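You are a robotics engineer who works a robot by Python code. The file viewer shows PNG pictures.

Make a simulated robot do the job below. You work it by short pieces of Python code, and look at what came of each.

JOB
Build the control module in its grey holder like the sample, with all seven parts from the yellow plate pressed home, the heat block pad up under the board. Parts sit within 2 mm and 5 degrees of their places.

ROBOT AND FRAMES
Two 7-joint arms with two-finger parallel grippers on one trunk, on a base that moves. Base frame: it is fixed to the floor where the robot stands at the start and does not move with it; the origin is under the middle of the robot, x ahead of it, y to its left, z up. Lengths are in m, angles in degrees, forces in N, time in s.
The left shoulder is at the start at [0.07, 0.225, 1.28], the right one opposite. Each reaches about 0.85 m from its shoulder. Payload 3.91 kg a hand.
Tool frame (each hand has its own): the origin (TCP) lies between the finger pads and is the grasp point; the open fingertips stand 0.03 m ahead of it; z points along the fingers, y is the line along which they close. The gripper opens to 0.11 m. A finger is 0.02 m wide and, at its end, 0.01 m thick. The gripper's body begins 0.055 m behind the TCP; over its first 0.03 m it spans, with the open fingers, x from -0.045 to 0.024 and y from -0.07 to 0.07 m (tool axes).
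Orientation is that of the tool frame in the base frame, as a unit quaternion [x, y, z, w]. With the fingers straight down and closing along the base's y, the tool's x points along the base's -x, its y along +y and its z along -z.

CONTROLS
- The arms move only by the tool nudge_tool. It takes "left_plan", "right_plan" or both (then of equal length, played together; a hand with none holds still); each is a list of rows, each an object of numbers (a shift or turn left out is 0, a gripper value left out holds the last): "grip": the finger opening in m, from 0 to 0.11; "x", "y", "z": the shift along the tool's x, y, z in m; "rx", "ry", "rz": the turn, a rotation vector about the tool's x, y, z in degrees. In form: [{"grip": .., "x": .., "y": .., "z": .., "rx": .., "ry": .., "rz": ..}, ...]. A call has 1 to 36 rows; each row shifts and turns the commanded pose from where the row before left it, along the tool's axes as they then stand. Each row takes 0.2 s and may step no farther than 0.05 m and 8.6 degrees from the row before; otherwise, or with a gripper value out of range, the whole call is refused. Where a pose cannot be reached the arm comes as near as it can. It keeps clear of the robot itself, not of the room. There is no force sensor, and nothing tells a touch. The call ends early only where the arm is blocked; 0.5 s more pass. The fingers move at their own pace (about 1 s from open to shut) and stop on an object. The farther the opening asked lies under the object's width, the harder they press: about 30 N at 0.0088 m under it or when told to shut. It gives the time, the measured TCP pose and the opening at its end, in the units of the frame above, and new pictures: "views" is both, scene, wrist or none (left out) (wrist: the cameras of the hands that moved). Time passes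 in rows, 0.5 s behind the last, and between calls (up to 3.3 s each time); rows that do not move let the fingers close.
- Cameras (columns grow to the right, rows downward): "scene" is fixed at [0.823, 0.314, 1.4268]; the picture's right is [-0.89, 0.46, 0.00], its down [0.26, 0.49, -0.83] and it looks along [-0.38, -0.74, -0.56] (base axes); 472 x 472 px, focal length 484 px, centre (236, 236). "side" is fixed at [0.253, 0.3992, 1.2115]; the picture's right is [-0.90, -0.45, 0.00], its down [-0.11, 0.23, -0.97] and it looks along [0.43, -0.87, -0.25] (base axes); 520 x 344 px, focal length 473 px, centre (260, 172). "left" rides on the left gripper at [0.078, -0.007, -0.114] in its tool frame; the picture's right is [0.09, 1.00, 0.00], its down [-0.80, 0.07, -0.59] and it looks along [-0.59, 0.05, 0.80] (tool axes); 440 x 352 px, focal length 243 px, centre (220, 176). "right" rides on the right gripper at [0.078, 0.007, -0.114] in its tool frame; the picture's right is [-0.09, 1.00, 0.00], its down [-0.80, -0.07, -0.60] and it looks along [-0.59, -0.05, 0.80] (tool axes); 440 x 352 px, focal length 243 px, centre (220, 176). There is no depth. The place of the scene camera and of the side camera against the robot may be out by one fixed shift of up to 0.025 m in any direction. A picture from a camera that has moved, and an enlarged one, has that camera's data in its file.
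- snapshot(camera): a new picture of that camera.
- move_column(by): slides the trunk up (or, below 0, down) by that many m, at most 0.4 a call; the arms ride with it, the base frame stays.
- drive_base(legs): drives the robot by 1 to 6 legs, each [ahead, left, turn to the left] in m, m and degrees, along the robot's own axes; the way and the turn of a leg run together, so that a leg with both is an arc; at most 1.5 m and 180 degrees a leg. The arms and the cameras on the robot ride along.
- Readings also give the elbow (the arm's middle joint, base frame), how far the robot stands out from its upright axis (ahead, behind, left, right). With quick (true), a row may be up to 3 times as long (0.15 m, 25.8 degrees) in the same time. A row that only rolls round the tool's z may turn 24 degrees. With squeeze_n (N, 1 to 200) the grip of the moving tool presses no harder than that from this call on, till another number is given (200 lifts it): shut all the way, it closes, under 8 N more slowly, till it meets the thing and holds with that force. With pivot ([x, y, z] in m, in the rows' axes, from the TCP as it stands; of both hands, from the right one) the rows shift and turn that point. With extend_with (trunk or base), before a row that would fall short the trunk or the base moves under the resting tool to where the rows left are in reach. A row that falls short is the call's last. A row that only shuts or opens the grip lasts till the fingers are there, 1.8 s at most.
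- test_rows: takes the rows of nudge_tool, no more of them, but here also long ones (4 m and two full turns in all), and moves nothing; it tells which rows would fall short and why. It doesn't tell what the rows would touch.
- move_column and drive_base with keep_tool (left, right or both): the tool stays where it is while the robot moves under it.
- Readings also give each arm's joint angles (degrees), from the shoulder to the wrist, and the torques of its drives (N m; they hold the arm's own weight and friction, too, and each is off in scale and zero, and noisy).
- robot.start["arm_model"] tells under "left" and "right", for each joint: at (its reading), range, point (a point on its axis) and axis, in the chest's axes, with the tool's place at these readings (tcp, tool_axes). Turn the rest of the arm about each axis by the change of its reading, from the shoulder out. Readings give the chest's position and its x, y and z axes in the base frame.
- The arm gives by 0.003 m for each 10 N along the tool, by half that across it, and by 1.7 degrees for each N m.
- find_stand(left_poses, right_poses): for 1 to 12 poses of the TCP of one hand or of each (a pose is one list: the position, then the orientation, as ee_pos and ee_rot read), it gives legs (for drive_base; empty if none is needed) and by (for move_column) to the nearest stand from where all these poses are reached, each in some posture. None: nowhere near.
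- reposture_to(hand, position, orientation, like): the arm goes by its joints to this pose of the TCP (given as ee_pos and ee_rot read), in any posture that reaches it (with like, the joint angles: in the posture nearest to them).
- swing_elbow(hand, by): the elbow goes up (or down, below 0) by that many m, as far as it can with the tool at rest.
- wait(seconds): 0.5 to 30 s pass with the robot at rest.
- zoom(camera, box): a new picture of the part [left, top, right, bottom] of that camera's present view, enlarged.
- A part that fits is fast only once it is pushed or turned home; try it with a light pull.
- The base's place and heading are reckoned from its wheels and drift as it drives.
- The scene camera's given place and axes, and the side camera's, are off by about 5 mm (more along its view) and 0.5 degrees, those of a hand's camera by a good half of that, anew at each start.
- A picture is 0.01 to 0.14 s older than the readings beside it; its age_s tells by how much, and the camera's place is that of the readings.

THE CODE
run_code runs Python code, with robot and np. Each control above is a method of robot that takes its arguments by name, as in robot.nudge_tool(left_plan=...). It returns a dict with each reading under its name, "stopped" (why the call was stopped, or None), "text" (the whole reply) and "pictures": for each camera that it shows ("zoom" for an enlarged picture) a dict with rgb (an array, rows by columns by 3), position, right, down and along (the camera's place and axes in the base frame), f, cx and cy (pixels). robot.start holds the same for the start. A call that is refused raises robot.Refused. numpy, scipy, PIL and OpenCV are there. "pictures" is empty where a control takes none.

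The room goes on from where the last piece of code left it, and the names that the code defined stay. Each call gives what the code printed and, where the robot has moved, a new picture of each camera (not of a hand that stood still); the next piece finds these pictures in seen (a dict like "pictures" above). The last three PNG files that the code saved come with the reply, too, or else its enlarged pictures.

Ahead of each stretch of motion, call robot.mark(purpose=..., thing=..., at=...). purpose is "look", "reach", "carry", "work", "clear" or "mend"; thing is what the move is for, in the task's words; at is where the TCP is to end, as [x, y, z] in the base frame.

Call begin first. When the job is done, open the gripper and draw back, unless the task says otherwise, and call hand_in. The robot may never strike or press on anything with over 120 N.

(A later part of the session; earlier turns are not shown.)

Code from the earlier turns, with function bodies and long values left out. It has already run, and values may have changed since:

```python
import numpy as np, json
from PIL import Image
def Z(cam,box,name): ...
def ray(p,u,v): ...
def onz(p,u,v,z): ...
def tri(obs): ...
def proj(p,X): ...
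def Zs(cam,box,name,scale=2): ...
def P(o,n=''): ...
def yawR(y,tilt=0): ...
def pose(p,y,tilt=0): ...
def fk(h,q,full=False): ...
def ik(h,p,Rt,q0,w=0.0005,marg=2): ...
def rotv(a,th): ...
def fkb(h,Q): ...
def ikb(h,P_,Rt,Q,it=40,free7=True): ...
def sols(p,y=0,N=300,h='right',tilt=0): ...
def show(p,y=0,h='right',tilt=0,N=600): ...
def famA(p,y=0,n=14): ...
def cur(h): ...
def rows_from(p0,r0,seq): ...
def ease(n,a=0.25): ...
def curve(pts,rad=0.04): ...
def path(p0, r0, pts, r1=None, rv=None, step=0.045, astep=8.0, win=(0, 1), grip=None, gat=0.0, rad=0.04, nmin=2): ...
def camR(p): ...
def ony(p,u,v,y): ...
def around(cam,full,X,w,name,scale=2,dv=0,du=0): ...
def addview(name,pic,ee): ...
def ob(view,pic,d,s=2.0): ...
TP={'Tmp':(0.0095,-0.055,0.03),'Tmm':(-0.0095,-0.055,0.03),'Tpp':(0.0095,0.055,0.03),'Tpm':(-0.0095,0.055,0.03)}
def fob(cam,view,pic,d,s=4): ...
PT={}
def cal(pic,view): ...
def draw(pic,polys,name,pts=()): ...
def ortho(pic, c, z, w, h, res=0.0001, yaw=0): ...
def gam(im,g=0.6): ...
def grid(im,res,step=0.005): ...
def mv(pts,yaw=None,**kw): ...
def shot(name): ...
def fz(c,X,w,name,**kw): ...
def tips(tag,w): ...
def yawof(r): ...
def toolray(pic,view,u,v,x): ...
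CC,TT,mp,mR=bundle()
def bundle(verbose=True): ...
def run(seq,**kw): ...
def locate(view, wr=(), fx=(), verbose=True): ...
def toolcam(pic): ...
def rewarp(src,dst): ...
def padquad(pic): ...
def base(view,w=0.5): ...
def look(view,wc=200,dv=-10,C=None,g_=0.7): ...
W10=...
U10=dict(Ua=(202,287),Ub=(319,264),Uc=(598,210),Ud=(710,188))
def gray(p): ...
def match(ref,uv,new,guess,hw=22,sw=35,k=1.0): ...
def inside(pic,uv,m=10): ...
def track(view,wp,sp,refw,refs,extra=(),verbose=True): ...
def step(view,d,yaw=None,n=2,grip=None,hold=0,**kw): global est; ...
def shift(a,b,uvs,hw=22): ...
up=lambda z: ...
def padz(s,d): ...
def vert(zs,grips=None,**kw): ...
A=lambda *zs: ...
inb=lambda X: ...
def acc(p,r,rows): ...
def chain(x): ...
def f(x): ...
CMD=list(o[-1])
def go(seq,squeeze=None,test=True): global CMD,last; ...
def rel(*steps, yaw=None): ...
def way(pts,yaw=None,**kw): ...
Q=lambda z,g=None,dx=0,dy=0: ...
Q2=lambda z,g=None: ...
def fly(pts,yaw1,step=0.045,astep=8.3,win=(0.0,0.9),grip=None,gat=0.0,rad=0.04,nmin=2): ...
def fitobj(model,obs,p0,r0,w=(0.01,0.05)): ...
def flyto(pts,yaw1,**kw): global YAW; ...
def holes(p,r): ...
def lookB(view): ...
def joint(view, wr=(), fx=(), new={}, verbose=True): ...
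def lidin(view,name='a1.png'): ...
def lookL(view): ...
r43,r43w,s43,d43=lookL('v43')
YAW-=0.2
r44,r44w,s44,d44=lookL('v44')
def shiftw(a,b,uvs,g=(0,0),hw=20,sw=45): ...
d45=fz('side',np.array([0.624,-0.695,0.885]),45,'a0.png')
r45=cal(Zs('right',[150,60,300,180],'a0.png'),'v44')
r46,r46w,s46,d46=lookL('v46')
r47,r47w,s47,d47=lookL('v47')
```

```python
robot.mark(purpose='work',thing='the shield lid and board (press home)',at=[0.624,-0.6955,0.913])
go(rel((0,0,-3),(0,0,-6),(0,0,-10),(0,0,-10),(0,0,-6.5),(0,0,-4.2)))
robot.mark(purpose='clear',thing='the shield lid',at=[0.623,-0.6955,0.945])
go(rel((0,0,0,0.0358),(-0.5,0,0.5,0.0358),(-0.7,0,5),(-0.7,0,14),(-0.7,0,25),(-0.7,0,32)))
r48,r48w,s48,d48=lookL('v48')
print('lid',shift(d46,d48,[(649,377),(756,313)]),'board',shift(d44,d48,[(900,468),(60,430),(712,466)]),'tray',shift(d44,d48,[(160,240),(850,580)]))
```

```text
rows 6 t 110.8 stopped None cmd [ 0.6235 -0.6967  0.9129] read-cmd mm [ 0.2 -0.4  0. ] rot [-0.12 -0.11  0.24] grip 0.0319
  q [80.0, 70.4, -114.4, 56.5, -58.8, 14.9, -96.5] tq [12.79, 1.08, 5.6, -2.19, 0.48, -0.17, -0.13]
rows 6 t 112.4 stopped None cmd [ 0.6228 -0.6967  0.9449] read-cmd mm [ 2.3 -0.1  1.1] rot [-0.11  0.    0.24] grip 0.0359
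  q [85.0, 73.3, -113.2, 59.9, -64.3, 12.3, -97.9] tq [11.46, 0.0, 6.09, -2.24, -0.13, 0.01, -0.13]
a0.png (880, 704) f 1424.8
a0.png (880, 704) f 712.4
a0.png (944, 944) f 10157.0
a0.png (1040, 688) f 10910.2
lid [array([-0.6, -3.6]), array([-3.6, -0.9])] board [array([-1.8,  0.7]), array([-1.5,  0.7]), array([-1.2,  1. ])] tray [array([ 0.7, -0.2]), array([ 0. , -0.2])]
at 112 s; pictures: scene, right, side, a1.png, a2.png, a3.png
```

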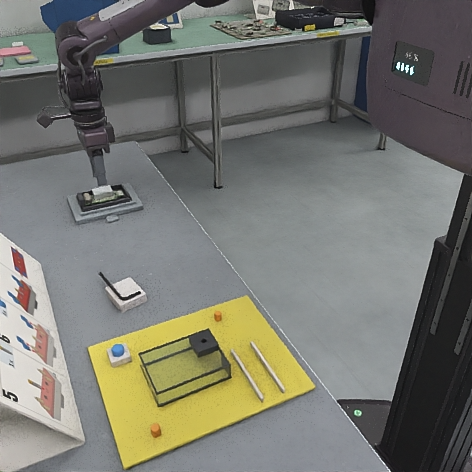

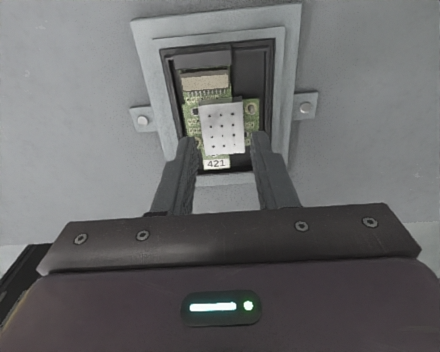

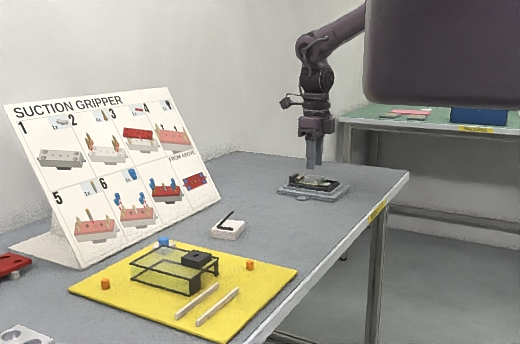

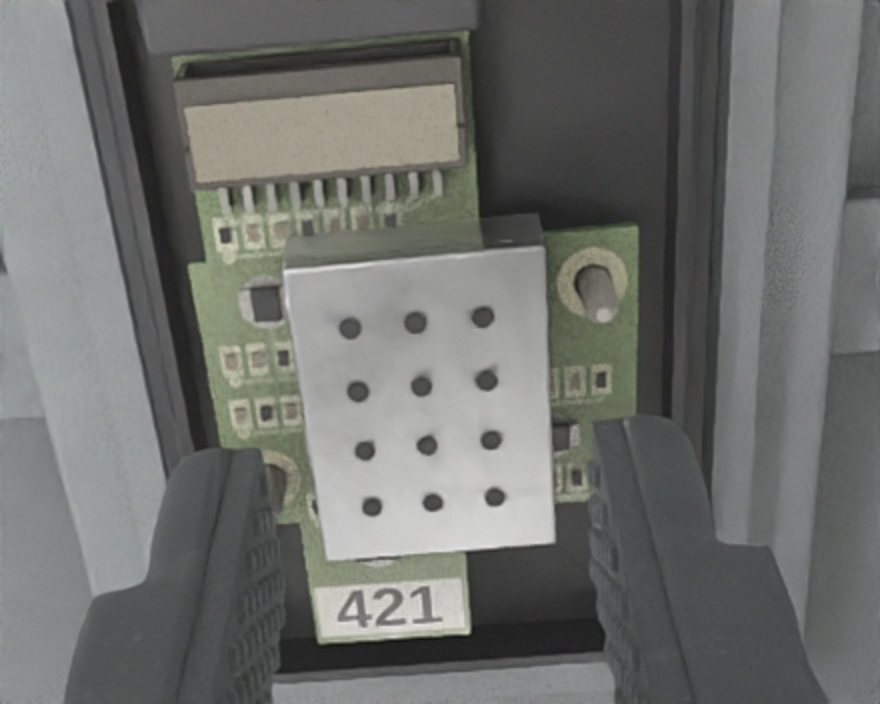

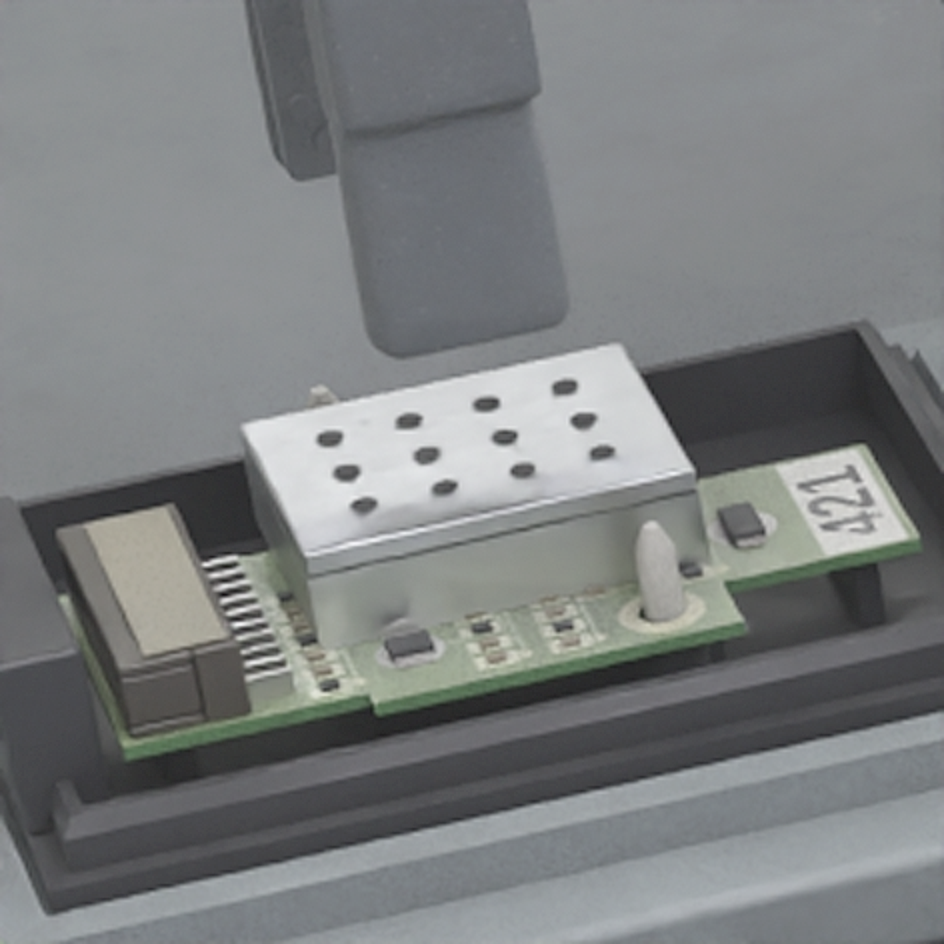

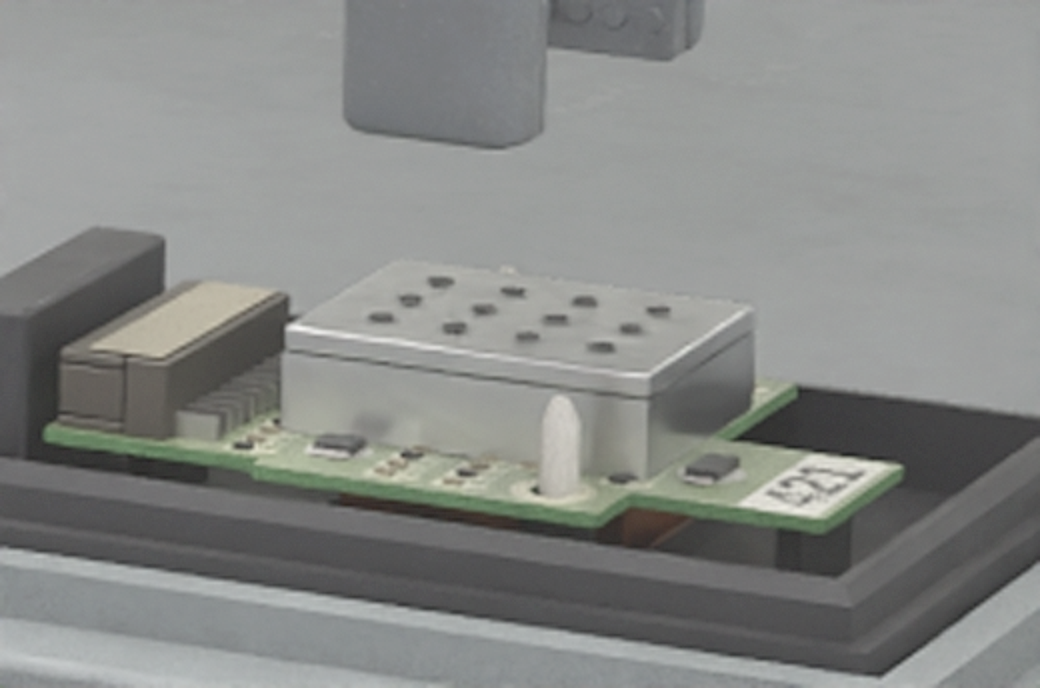

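```python
a,b,c=r48,s48,d48
p,r,o=joint('v48',[(a,dict(tF=(604,315),gC=(638,225),gD=(188,264)))],[],dict(
 m_pm=[(a,483,317),(b,329,438),(c,441,282)],m_pp=[(a,350,328),(b,364,505),(c,381,317)],m_mm=[(a,495,497),(b,565,386),(c,658,311)],m_mp=[(a,372,507),(b,601,452),(c,601,347)],
 m_p0=[(a,415,322),(b,346,471),(c,410,299)],m_m0=[(a,433,502),(b,583,420),(c,630,329)],
 Lpm=[(a,545,246),(b,241,426),(c,396,262)],Lpp=[(a,284,269),(b,306,553),(c,286,326)],Lmm=[(a,555,543),(b,621,344),(c,753,306)],Lmp=[(a,326,559),(b,694,471),(c,649,375)],
 tab1=[(a,470,634),(b,863,445),(c,902,465)],tab2=[(a,319,643),(b,920,539),(c,826,520)]))
PT.update(o);print(P([(b,652,521),(c,561,396)],'tN'),PT['tN'],PT['tF'])
cap2=np.array([0.5640,-0.2233,0.8704]);gc=cap2+yawR(88).apply([0.0055,0,0])+[0,0,0.0235]
tg=gc-np.array([0.0005,-0.0008,-0.0008]);p0=CMD[0]
robot.mark(purpose='reach',thing='the first orange cap',at=gc.tolist())
flyto([(p0[0]-0.004,p0[1]+0.02,0.965),(tg[0],tg[1],0.965),tg+[0,0,0.006]],88.0,win=(0.03,0.85),grip=0.026,tail=[(0,0,-6),(0,0,-6)])
def lookC(view,X,sw=90):
    w=shot(view);a=cal(Zs('right',[170,100,280,188],'a1.png'),view)
    b=fz('scene',X+[0,0,0.035],sw,'a2.png');c=fz('side',X+[0,0,0.005],60,'a3.png');return a,b,c
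r49,s49,d49=lookC('v49',cap2)
```

```text
v48 TCP [ 0.6247 -0.6958  0.9444] yaw 177.49 z [ 0.0026  0.0016 -1.    ] true-cmd [ 1.9  0.9 -0.5] res [-0.4  0.1  0.5  0.4  0.5 -0.   0.1 -0.2  0.4 -0.1 -0.2 -0.1 -0.  -0.1  0.  -0.1  0.1  0.  -0.   0.  -0.1  0.2  0.2 -0.1 -0.1 -0.1 -0.   0.1  0.2 -0.2  0.
 -0.   0.1  0.  -0.1 -0.1 -0.  -0.1 -0.  -0.1  0.1  0.  -0.3 -0.3 -0.3  0.2  1.1 -0.3 -0.1  0.3 -0.6  0.2  0.3  0.1 -0.2 -0.2 -0.  -0.3  0.2  0.1  0.1  0.4
 -0.3 -0.4 -0.4  0.7 -0.1 -0.4  0.4 -0.4 -0.1  0.1  0.1  0.2  0.  -0.2 -0.4  0.4  0.5  0.7 -0.7  0.1 -0.   0.2]
   m_pm [ 0.6366 -0.7038  0.8883]
   m_pp [ 0.6373 -0.687   0.8883]
   m_mm [ 0.611  -0.7028  0.8883]
   m_mp [ 0.6116 -0.6861  0.8884]
   m_p0 [ 0.637  -0.6953  0.8884]
   m_m0 [ 0.6113 -0.6944  0.8883]
   Lpm [ 0.6444 -0.712   0.8878]
   Lpp [ 0.6456 -0.6801  0.888 ]
   Lmm [ 0.6026 -0.7104  0.888 ]
   Lmp [ 0.6037 -0.6784  0.8878]
   tab1 [ 0.5808 -0.6966  0.8762]
   tab2 [ 0.5818 -0.6731  0.876 ]
tN [ 0.6107 -0.6707  0.887 ] [0.2 0.2]
[ 0.6107 -0.6707  0.887 ] [ 0.6108 -0.6709  0.8865] [ 0.6341 -0.7187  0.8865]
rows 18 t 117.0 stopped None cmd [ 0.5633 -0.228   0.8947] read-cmd mm [-0.3 -1.6  1.6] rot [-0.16 -0.16  0.06] grip 0.0257
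  q [75.7, 40.7, -110.2, 111.0, -65.6, -20.9, 69.7] tq [12.93, -0.53, 6.82, 2.04, -0.02, -0.11, -0.2]
a1.png (880, 704) f 1943.0
a2.png (944, 944) f 5078.6
a3.png (1040, 688) f 8189.6
at 117 s; pictures: scene, right, side, a1.png, a2.png, a3.png
```

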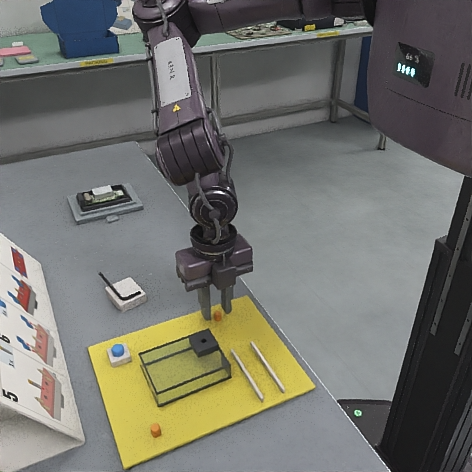

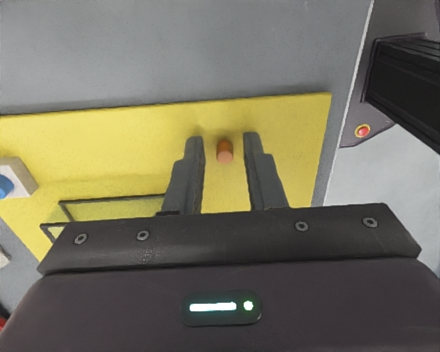

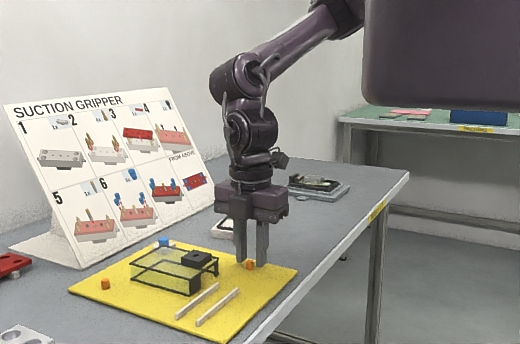

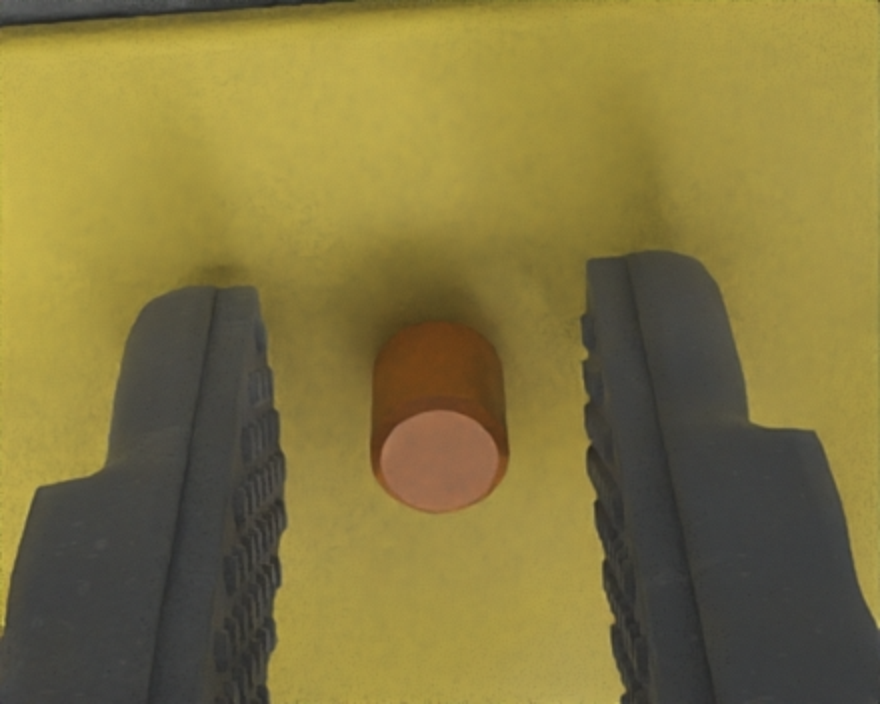

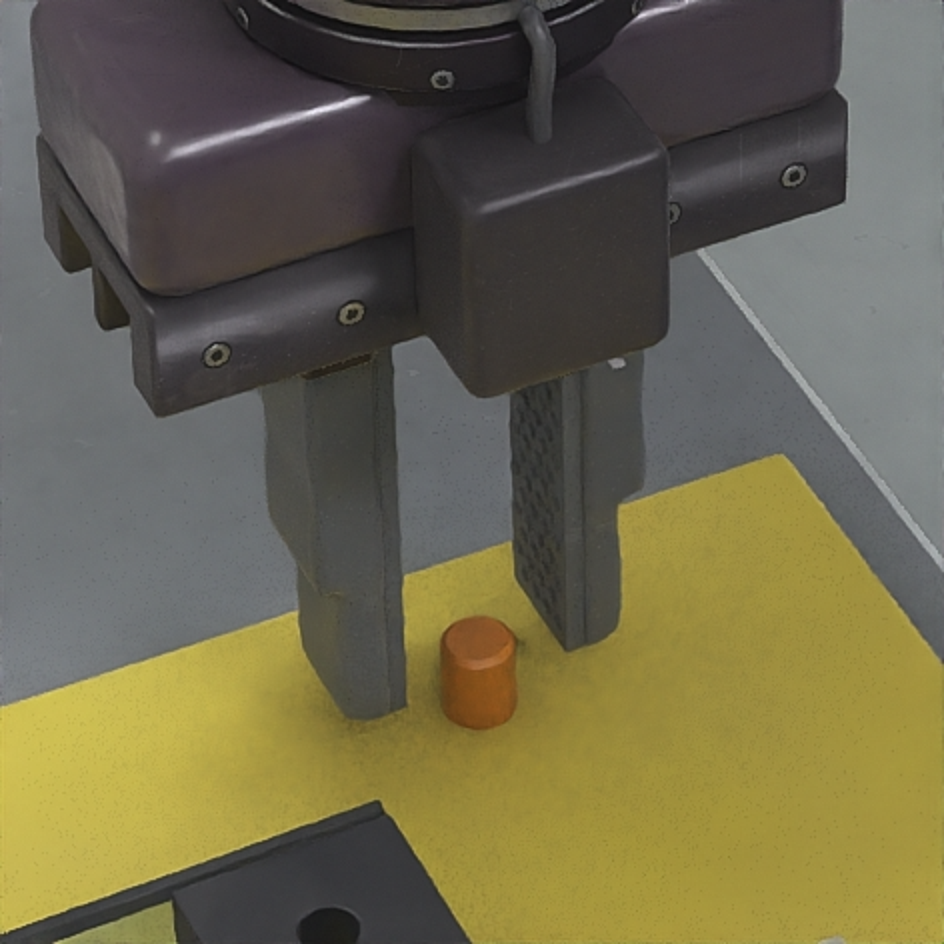

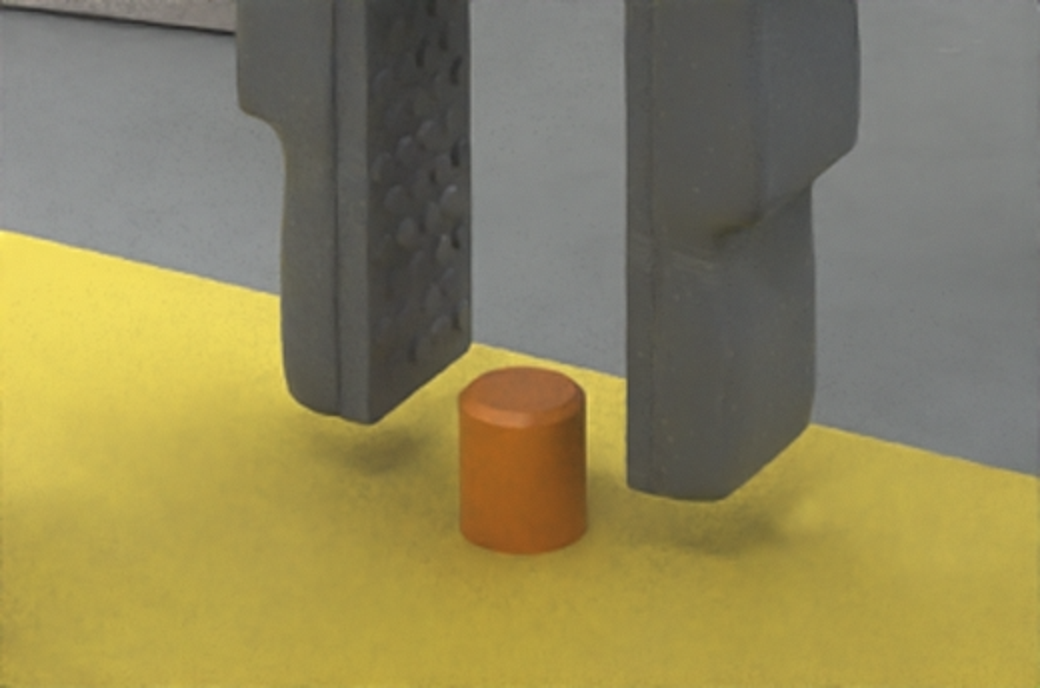

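```python
tips('49',0.0257)
a,b,c=r49,s49,d49
U49=dict(Ua=(216,354),Ub=(351,313),Ud=(794,175))
p,r,o=joint('v49',[],[(b,dict(U49,Tmm49=(406,707),Tpm49=(567,651),Tpp49=(515,576))),(c,dict(Tmm49=(372,424),Tmp49=(471,346),Tpm49=(627,485)))],dict(top=[(a,439,461),(b,478,638),(c,522,387)]))
print('cap top in tool mm',r.inv().apply(o['top']-p)*1000, 'dia',139/a['f']*np.dot(o['top']-CC['v49'][0],CC['v49'][1][:,2]),126/c['f']*np.dot(o['top']-c['position'],c['along']))
```

```text
v49 TCP [ 0.564  -0.2288  0.896 ] yaw 88.04 z [ 0.0035 -0.005  -1.    ] true-cmd [ 0.6 -0.8  1.3] res [ 0.1  0.1  0.1 -0.4  0.   0.2  1.3 -0.5 -0.8  0.5 -0.5  0.7  0.9  0.   1.2 -0.1 -1.3 -0.2  0.2 -0.1 -0.1 -0.  -0.3 -0.1  0.8  0.1  0.3  0.1  0.4  0.3]
   top [ 0.564  -0.2235  0.8711]
cap top in tool mm [-5.441   0.2625 24.8739] dia 0.011703285601148314 0.011708883894463508
at 117 s; pictures: none, as the robot has not moved
```

```python
go(rel((0,0,-1.3),(0,0,-2.4),(0,0,-2.4,0.0),(0,0,-2.4)))
shot('v50');r50=cal(Zs('right',[170,100,280,188],'a1.png'),'v50')
robot.mark(purpose='carry',thing='the first orange cap',at=[0.634,-0.724,0.912])
go(rel((0,0,3),(0,0,10),(0,0,20),(0,0,30)))
r51,s51,d51=lookC('v51',cap2+[0,0,0.03])
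```

```text
rows 4 t 118.4 stopped None cmd [ 0.5633 -0.228   0.8923] read-cmd mm [ 0.2 -1.9  1.8] rot [-0.32  0.01  0.06] grip 0.0112
  q [75.3, 40.5, -110.3, 110.5, -65.4, -21.0, 69.4] tq [14.12, 0.24, 7.25, 2.23, -0.1, -0.05, -0.16]
a1.png (880, 704) f 1943.0
rows 4 t 119.6 stopped None cmd [ 0.5633 -0.228   0.9223] read-cmd mm [-0.5 -1.3 -1.8] rot [-0.32  0.01  0.06] grip 0.0112
  q [78.0, 42.0, -108.2, 114.4, -69.4, -19.1, 72.3] tq [13.29, -1.04, 7.06, 1.81, -0.19, 0.0, -0.09]
a1.png (880, 704) f 1943.0
a2.png (944, 944) f 5078.6
a3.png (1040, 688) f 8189.6
at 120 s; pictures: scene, right, side, a1.png, a2.png, a3.png
```

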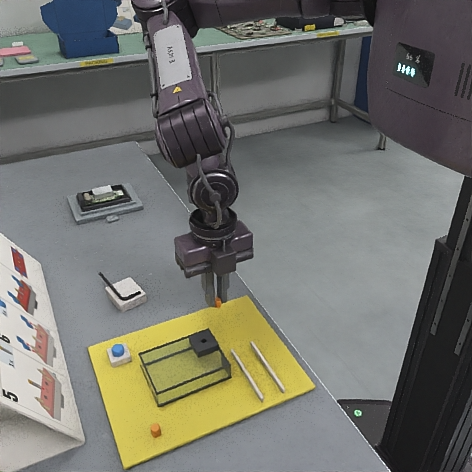

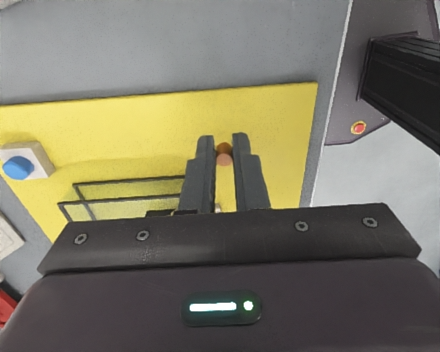

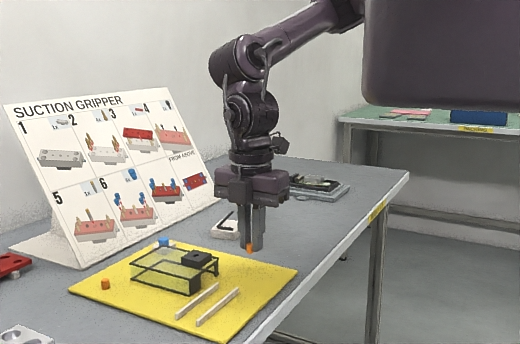

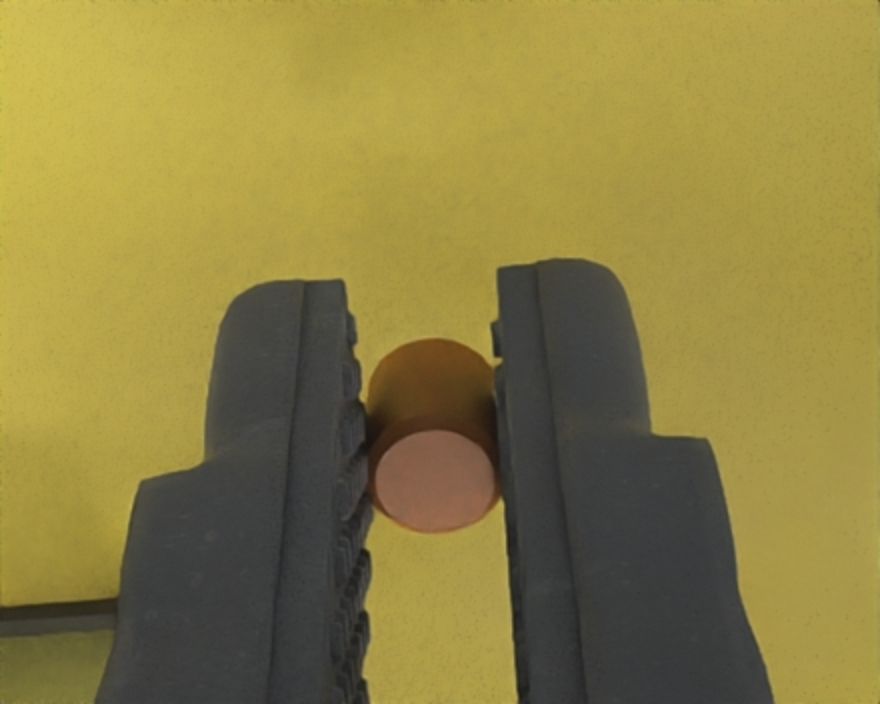

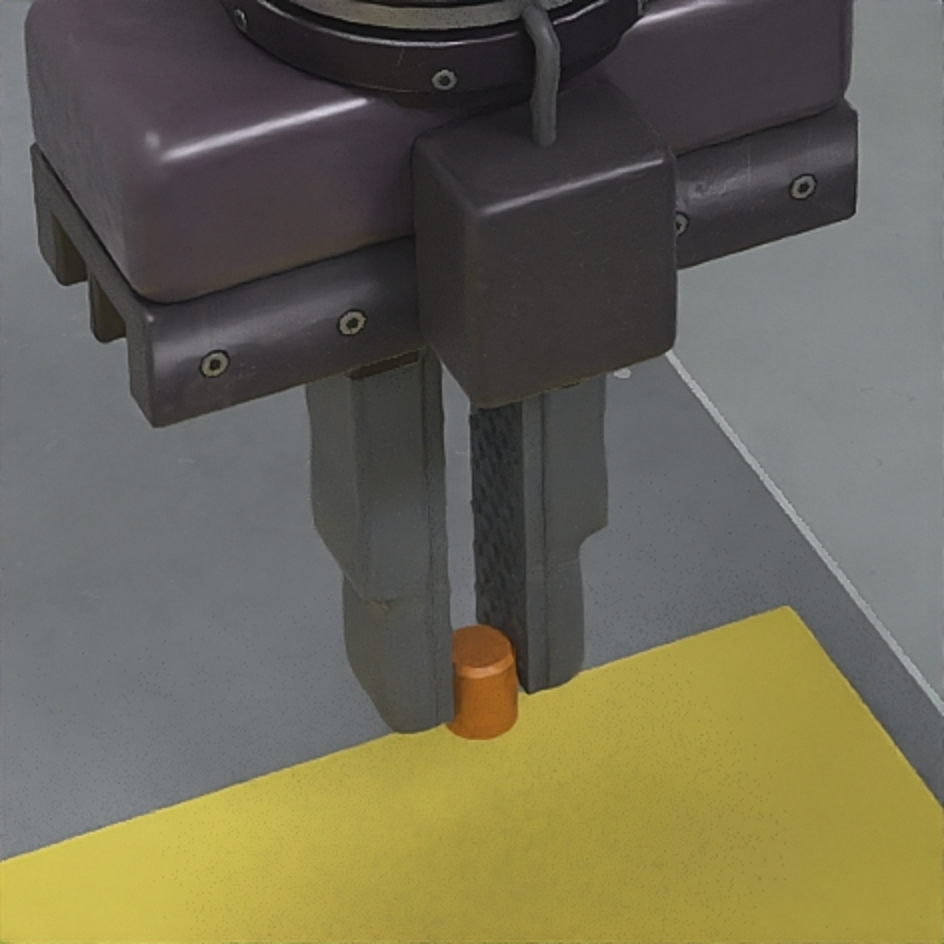

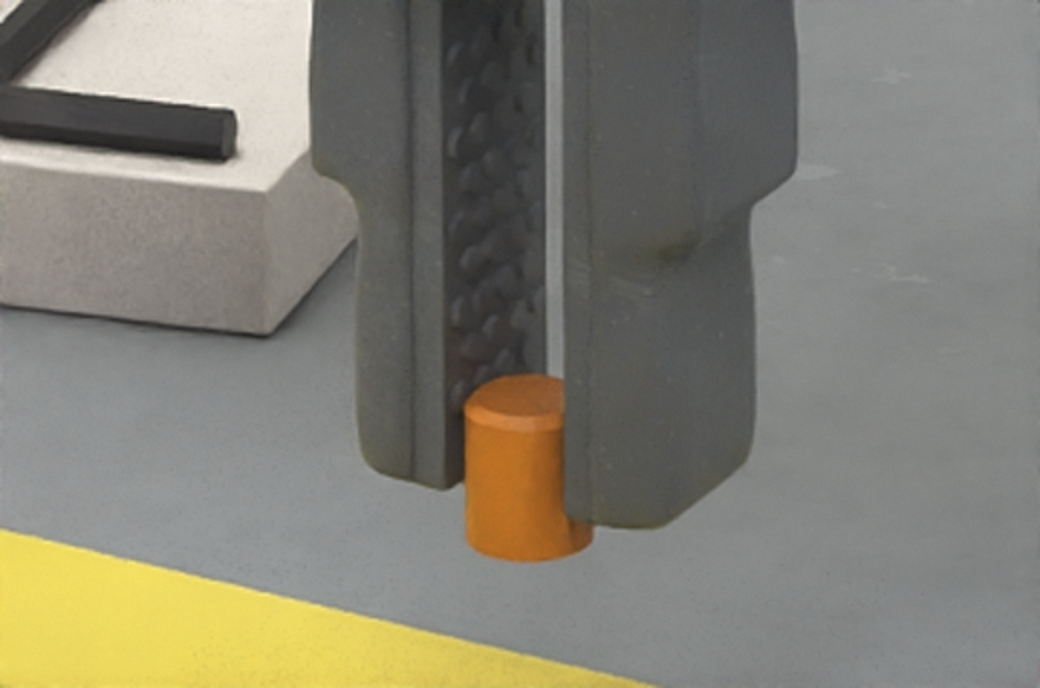

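```python
p,r,o=joint('v51',[],[(s51,{'Ua':(214,364),'Ub':(351,323),'Ud':(803,187)})],dict(top=[(r51,437,480),(s51,483,647),(d51,528,396)]))
print(r.inv().apply(o['top']-p)*1000)
Image.fromarray(r51['rgb']).save('a1.png');Image.fromarray(s51['rgb']).save('a2.png');Image.fromarray(d51['rgb']).save('a3.png')
```

```text
v51 TCP [ 0.5634 -0.2288  0.9213] yaw 88.01 z [ 0.0009 -0.0042 -1.    ] true-cmd [ 0.1 -0.8 -1. ] res [-0.   0.   0.5 -0.2  0.3  0.   0.6  0.2 -1.4  0.1  0.   0.1  0.7 -0.   0.2  0.3  1.1 -0.1]
   top [ 0.5635 -0.2239  0.9001]
[-5.0088  0.125  21.1812]
at 120 s; pictures: a1.png, a2.png, a3.png
```

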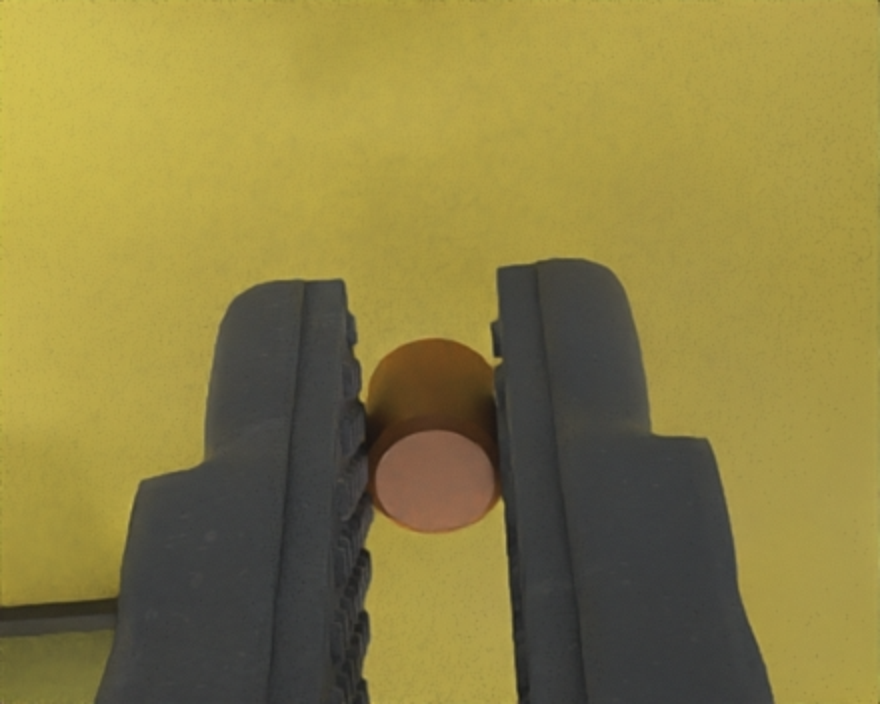

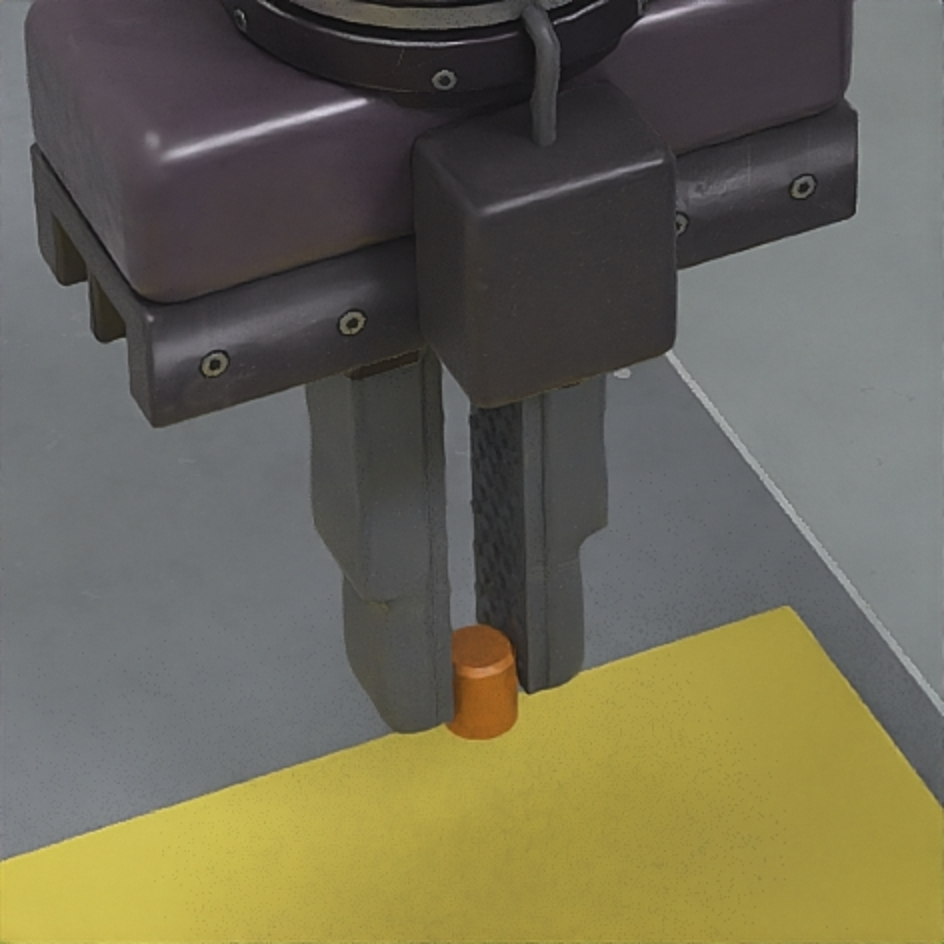

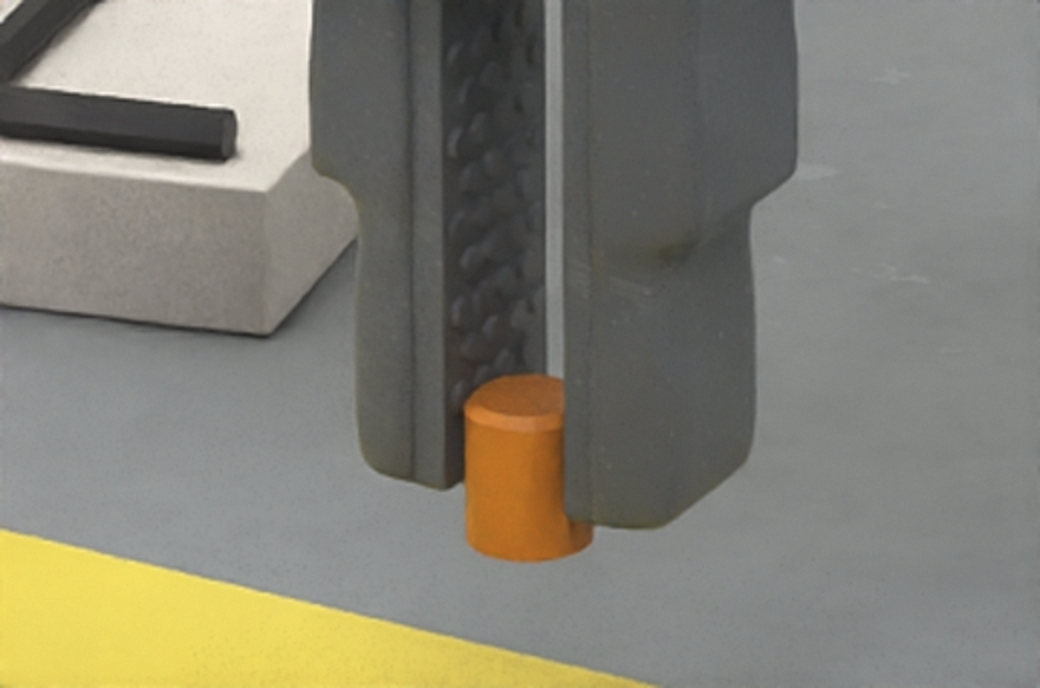

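```python
print({k:(np.round(v[0],4).tolist(),round(yawof(v[1]),2)) for k,v in list(TT.items())[-12:]})
print(W10,U10)
```

```text
{'v39': ([0.6424, -0.2257, 0.893], np.float64(-102.16)), 'v40': ([0.6424, -0.2254, 0.8932], np.float64(-102.15)), 'v41': ([0.642, -0.2251, 0.8935], np.float64(-102.31)), 'v42': ([0.643, -0.2239, 0.9228], np.float64(-102.17)), 'v43': ([0.6239, -0.696, 0.9191], np.float64(177.43)), 'v44': ([0.6236, -0.6974, 0.9147], np.float64(177.56)), 'v46': ([0.6225, -0.6964, 0.9129], np.float64(177.52)), 'v47': ([0.6229, -0.6969, 0.9171], np.float64(177.46)), 'v48': ([0.6247, -0.6958, 0.9444], np.float64(177.49)), 'v49': ([0.564, -0.2288, 0.896], np.float64(88.04)), 'v50': ([0.563, -0.2292, 0.8936], np.float64(88.13)), 'v51': ([0.5634, -0.2288, 0.9213], np.float64(88.01))}
{'Imm': (834, 56), 'Ipm': (-1, 134), 'Imp': (775, 549), 'Qpm': (30, 414), 'Qmm': (91, 409), 'Qpp': (100, 613), 'Kmm': (564, 261), 'postF': (333, 284), 'postN': (538, 553), 'scrN': (466, 652)} {'Ua': (202, 287), 'Ub': (319, 264), 'Uc': (598, 210), 'Ud': (710, 188)}
at 120 s; pictures: none, as the robot has not moved
```

```python
TP['cap']=(-0.0050,0.0001,0.0212)
robot.mark(purpose='carry',thing='first orange cap',at=[0.634,-0.7237,0.911])
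flyto([(0.570,-0.262,0.962),(0.6335,-0.7252,0.962),(0.6335,-0.7252,0.9268)],87.7,tail=[(0,0,0)])
r52,s52,d52=look('v52')
```

```text
rows 16 t 123.9 stopped None cmd [ 0.6335 -0.7252  0.9268] read-cmd mm [2.  0.7 0.5] rot [-0.08 -0.08  0.03] grip 0.0112
  q [80.9, 66.2, -115.1, 46.0, -61.9, 19.6, -12.1] tq [13.31, 1.99, 4.92, -2.59, -0.1, -0.15, -0.15]
a1.png (880, 704) f 1068.6
a2.png (944, 944) f 5785.6
a3.png (1040, 688) f 5644.6
at 124 s; pictures: scene, right, side, a1.png, a2.png, a3.png
```

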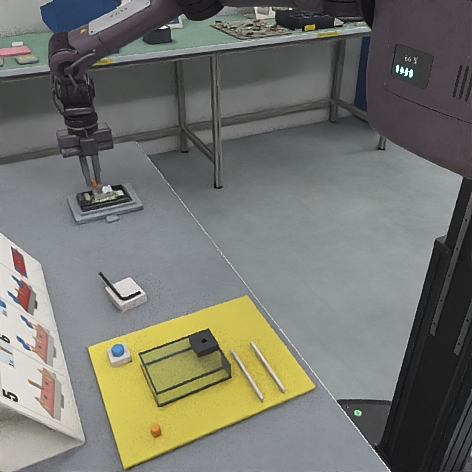

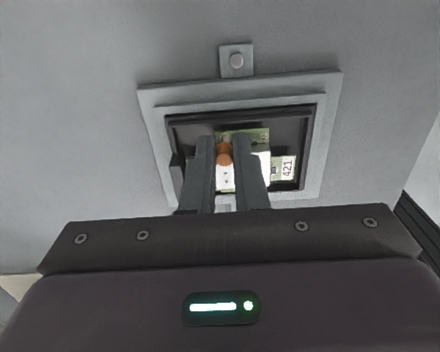

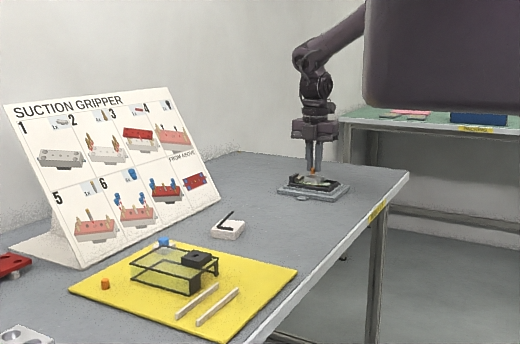

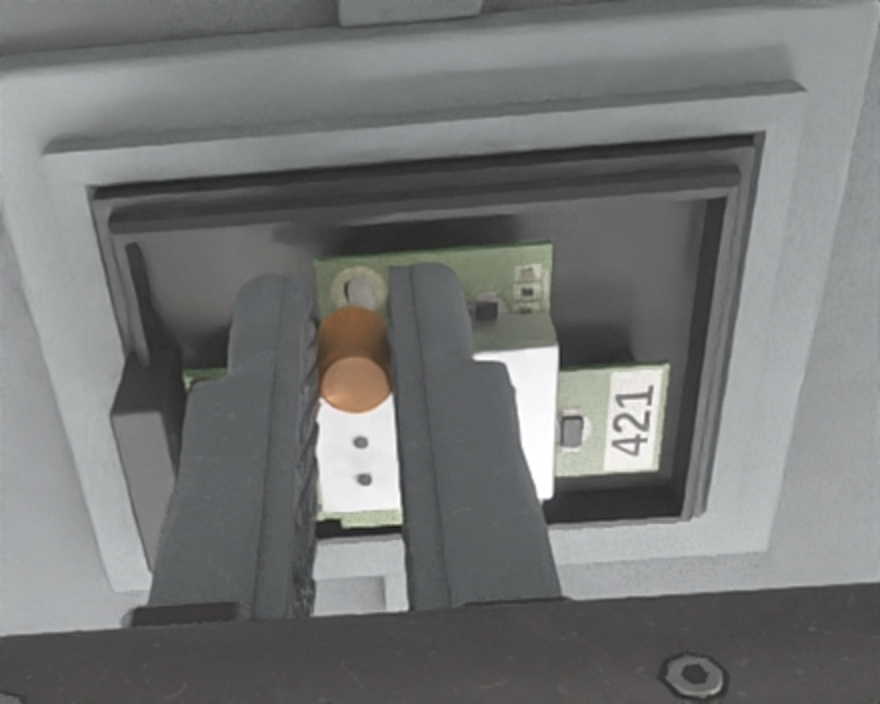

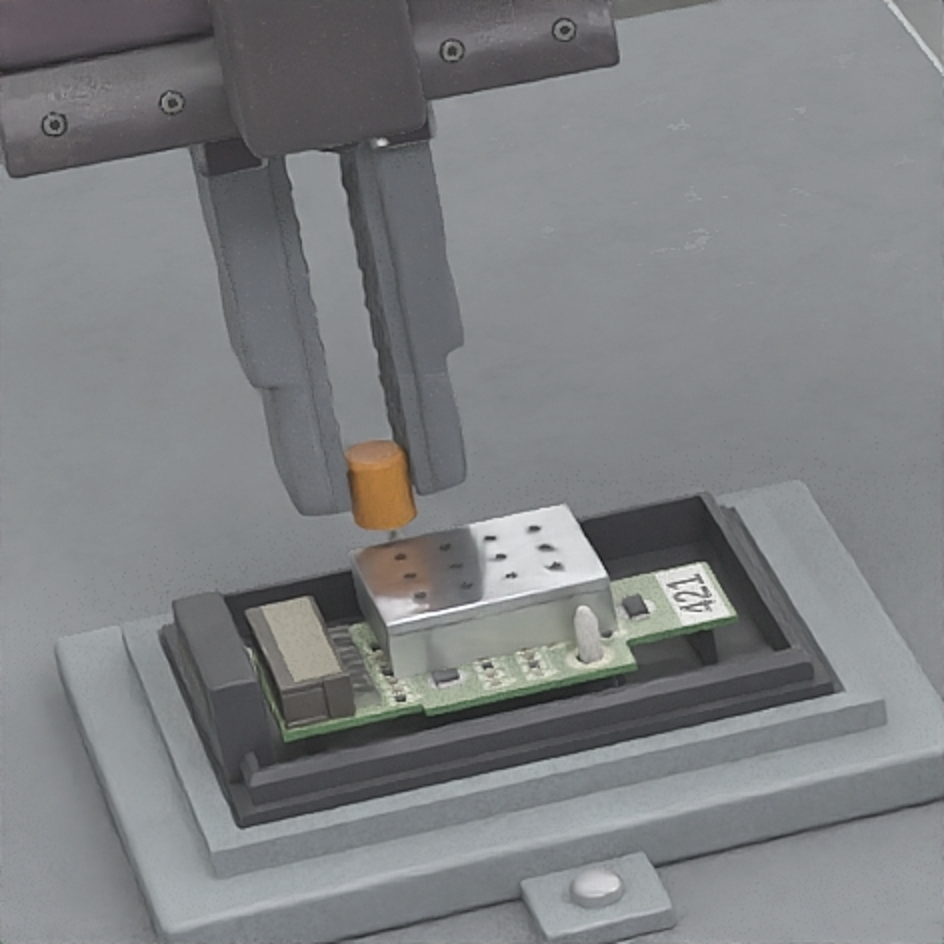

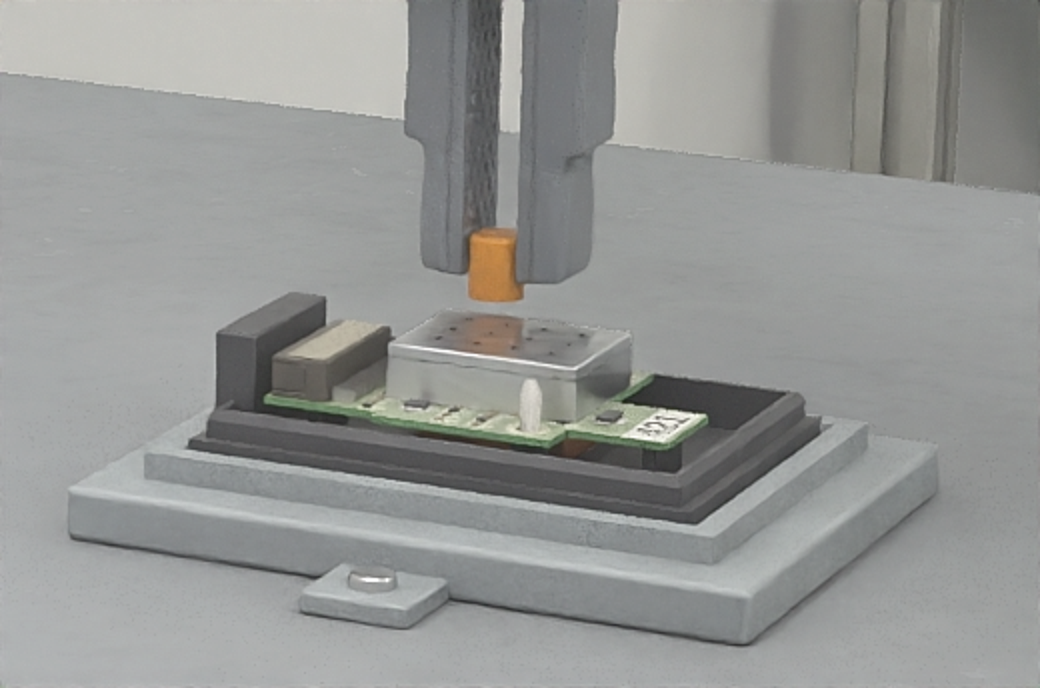

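```python
wr={'Imm':(766,131),'Ipm':(87,186),'Imp':(708,519),'gB':(551,243),'gC':(315,261),'tab1':(669,364),'tab2':(660,470),'Lmm':(557,346),'Qpm':(111,411)}
for n in wr: print(n,wr[n],np.round(proj(cal(r52,'v52'),PT[n]),1))
p,r,o=joint('v52',[(r52,wr)],[(s52,{'Ua':(54,125),'Ub':(172,103),'Uc':(452,50),'Ud':(564,29)})],dict(top=[(r52,355,383),(s52,375,455),(d52,494,235)]))
print(r.inv().apply(o['top']-p)*1000)
print('cap-post mm',(o['top']-PT['tF'])*1000)
print('tF in scene',proj(s52,PT['tF']),'tN',proj(s52,PT['tN']),'side tN',proj(d52,PT['tN']))
print('post F foot in wrist',proj(cal(r52,'v52'),np.r_[PT['tF'][:2],0.8761]),'tip',proj(cal(r52,'v52'),PT['tF']))
z1=cal(Zs('right',[195,115,255,175],'a1.png'),'v52')
z2=fz('scene',np.array([0.634,-0.7187,0.893]),30,'a2.png')
z3=fz('side',np.array([0.634,-0.7187,0.893]),36,'a3.png')
```

```text
Imm (766, 131) [763.5 138. ]
Ipm (87, 186) [ 86.8 190.5]
Imp (708, 519) [703.5 517.5]
gB (551, 243) [551.5 245.2]
gC (315, 261) [315.3 264.4]
tab1 (669, 364) [667.8 367.5]
tab2 (660, 470) [656.  470.5]
Lmm (557, 346) [557.1 349.1]
Qpm (111, 411) [111.8 417. ]
v52 TCP [ 0.6354 -0.7226  0.926 ] yaw 87.61 z [-0.001 -0.004 -1.   ] true-cmd [ 1.9  2.6 -0.8] res [ 0.1  0.7 -0.5 -0.1 -0.9 -1.   0.6 -0.6  0.1 -0.2  0.3  0.2 -0.7 -0.5  0.5 -0.2 -0.2  0.9  0.2 -0.5  0.  -0.4 -0.3  0.4 -0.2  0.5 -0.   0.4 -1.   0.   1.3
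  0.5  0.1  0.8 -0.4 -0.6 -0.2  0.1]
   top [ 0.6357 -0.7173  0.9038]
[-5.4069 -0.1712 22.1065]
cap-post mm [ 1.6488  1.4738 17.373 ]
tF in scene [395.2118 530.0762] tN [583.2067 607.7807] side tN [531.5388 380.4997]
post F foot in wrist [361.0677 288.4847] tip [362.3212 318.0356]
a1.png (880, 704) f 2849.6
a2.png (944, 944) f 15235.6
a3.png (1040, 688) f 13652.0
at 124 s; pictures: a1.png, a2.png, a3.png
```

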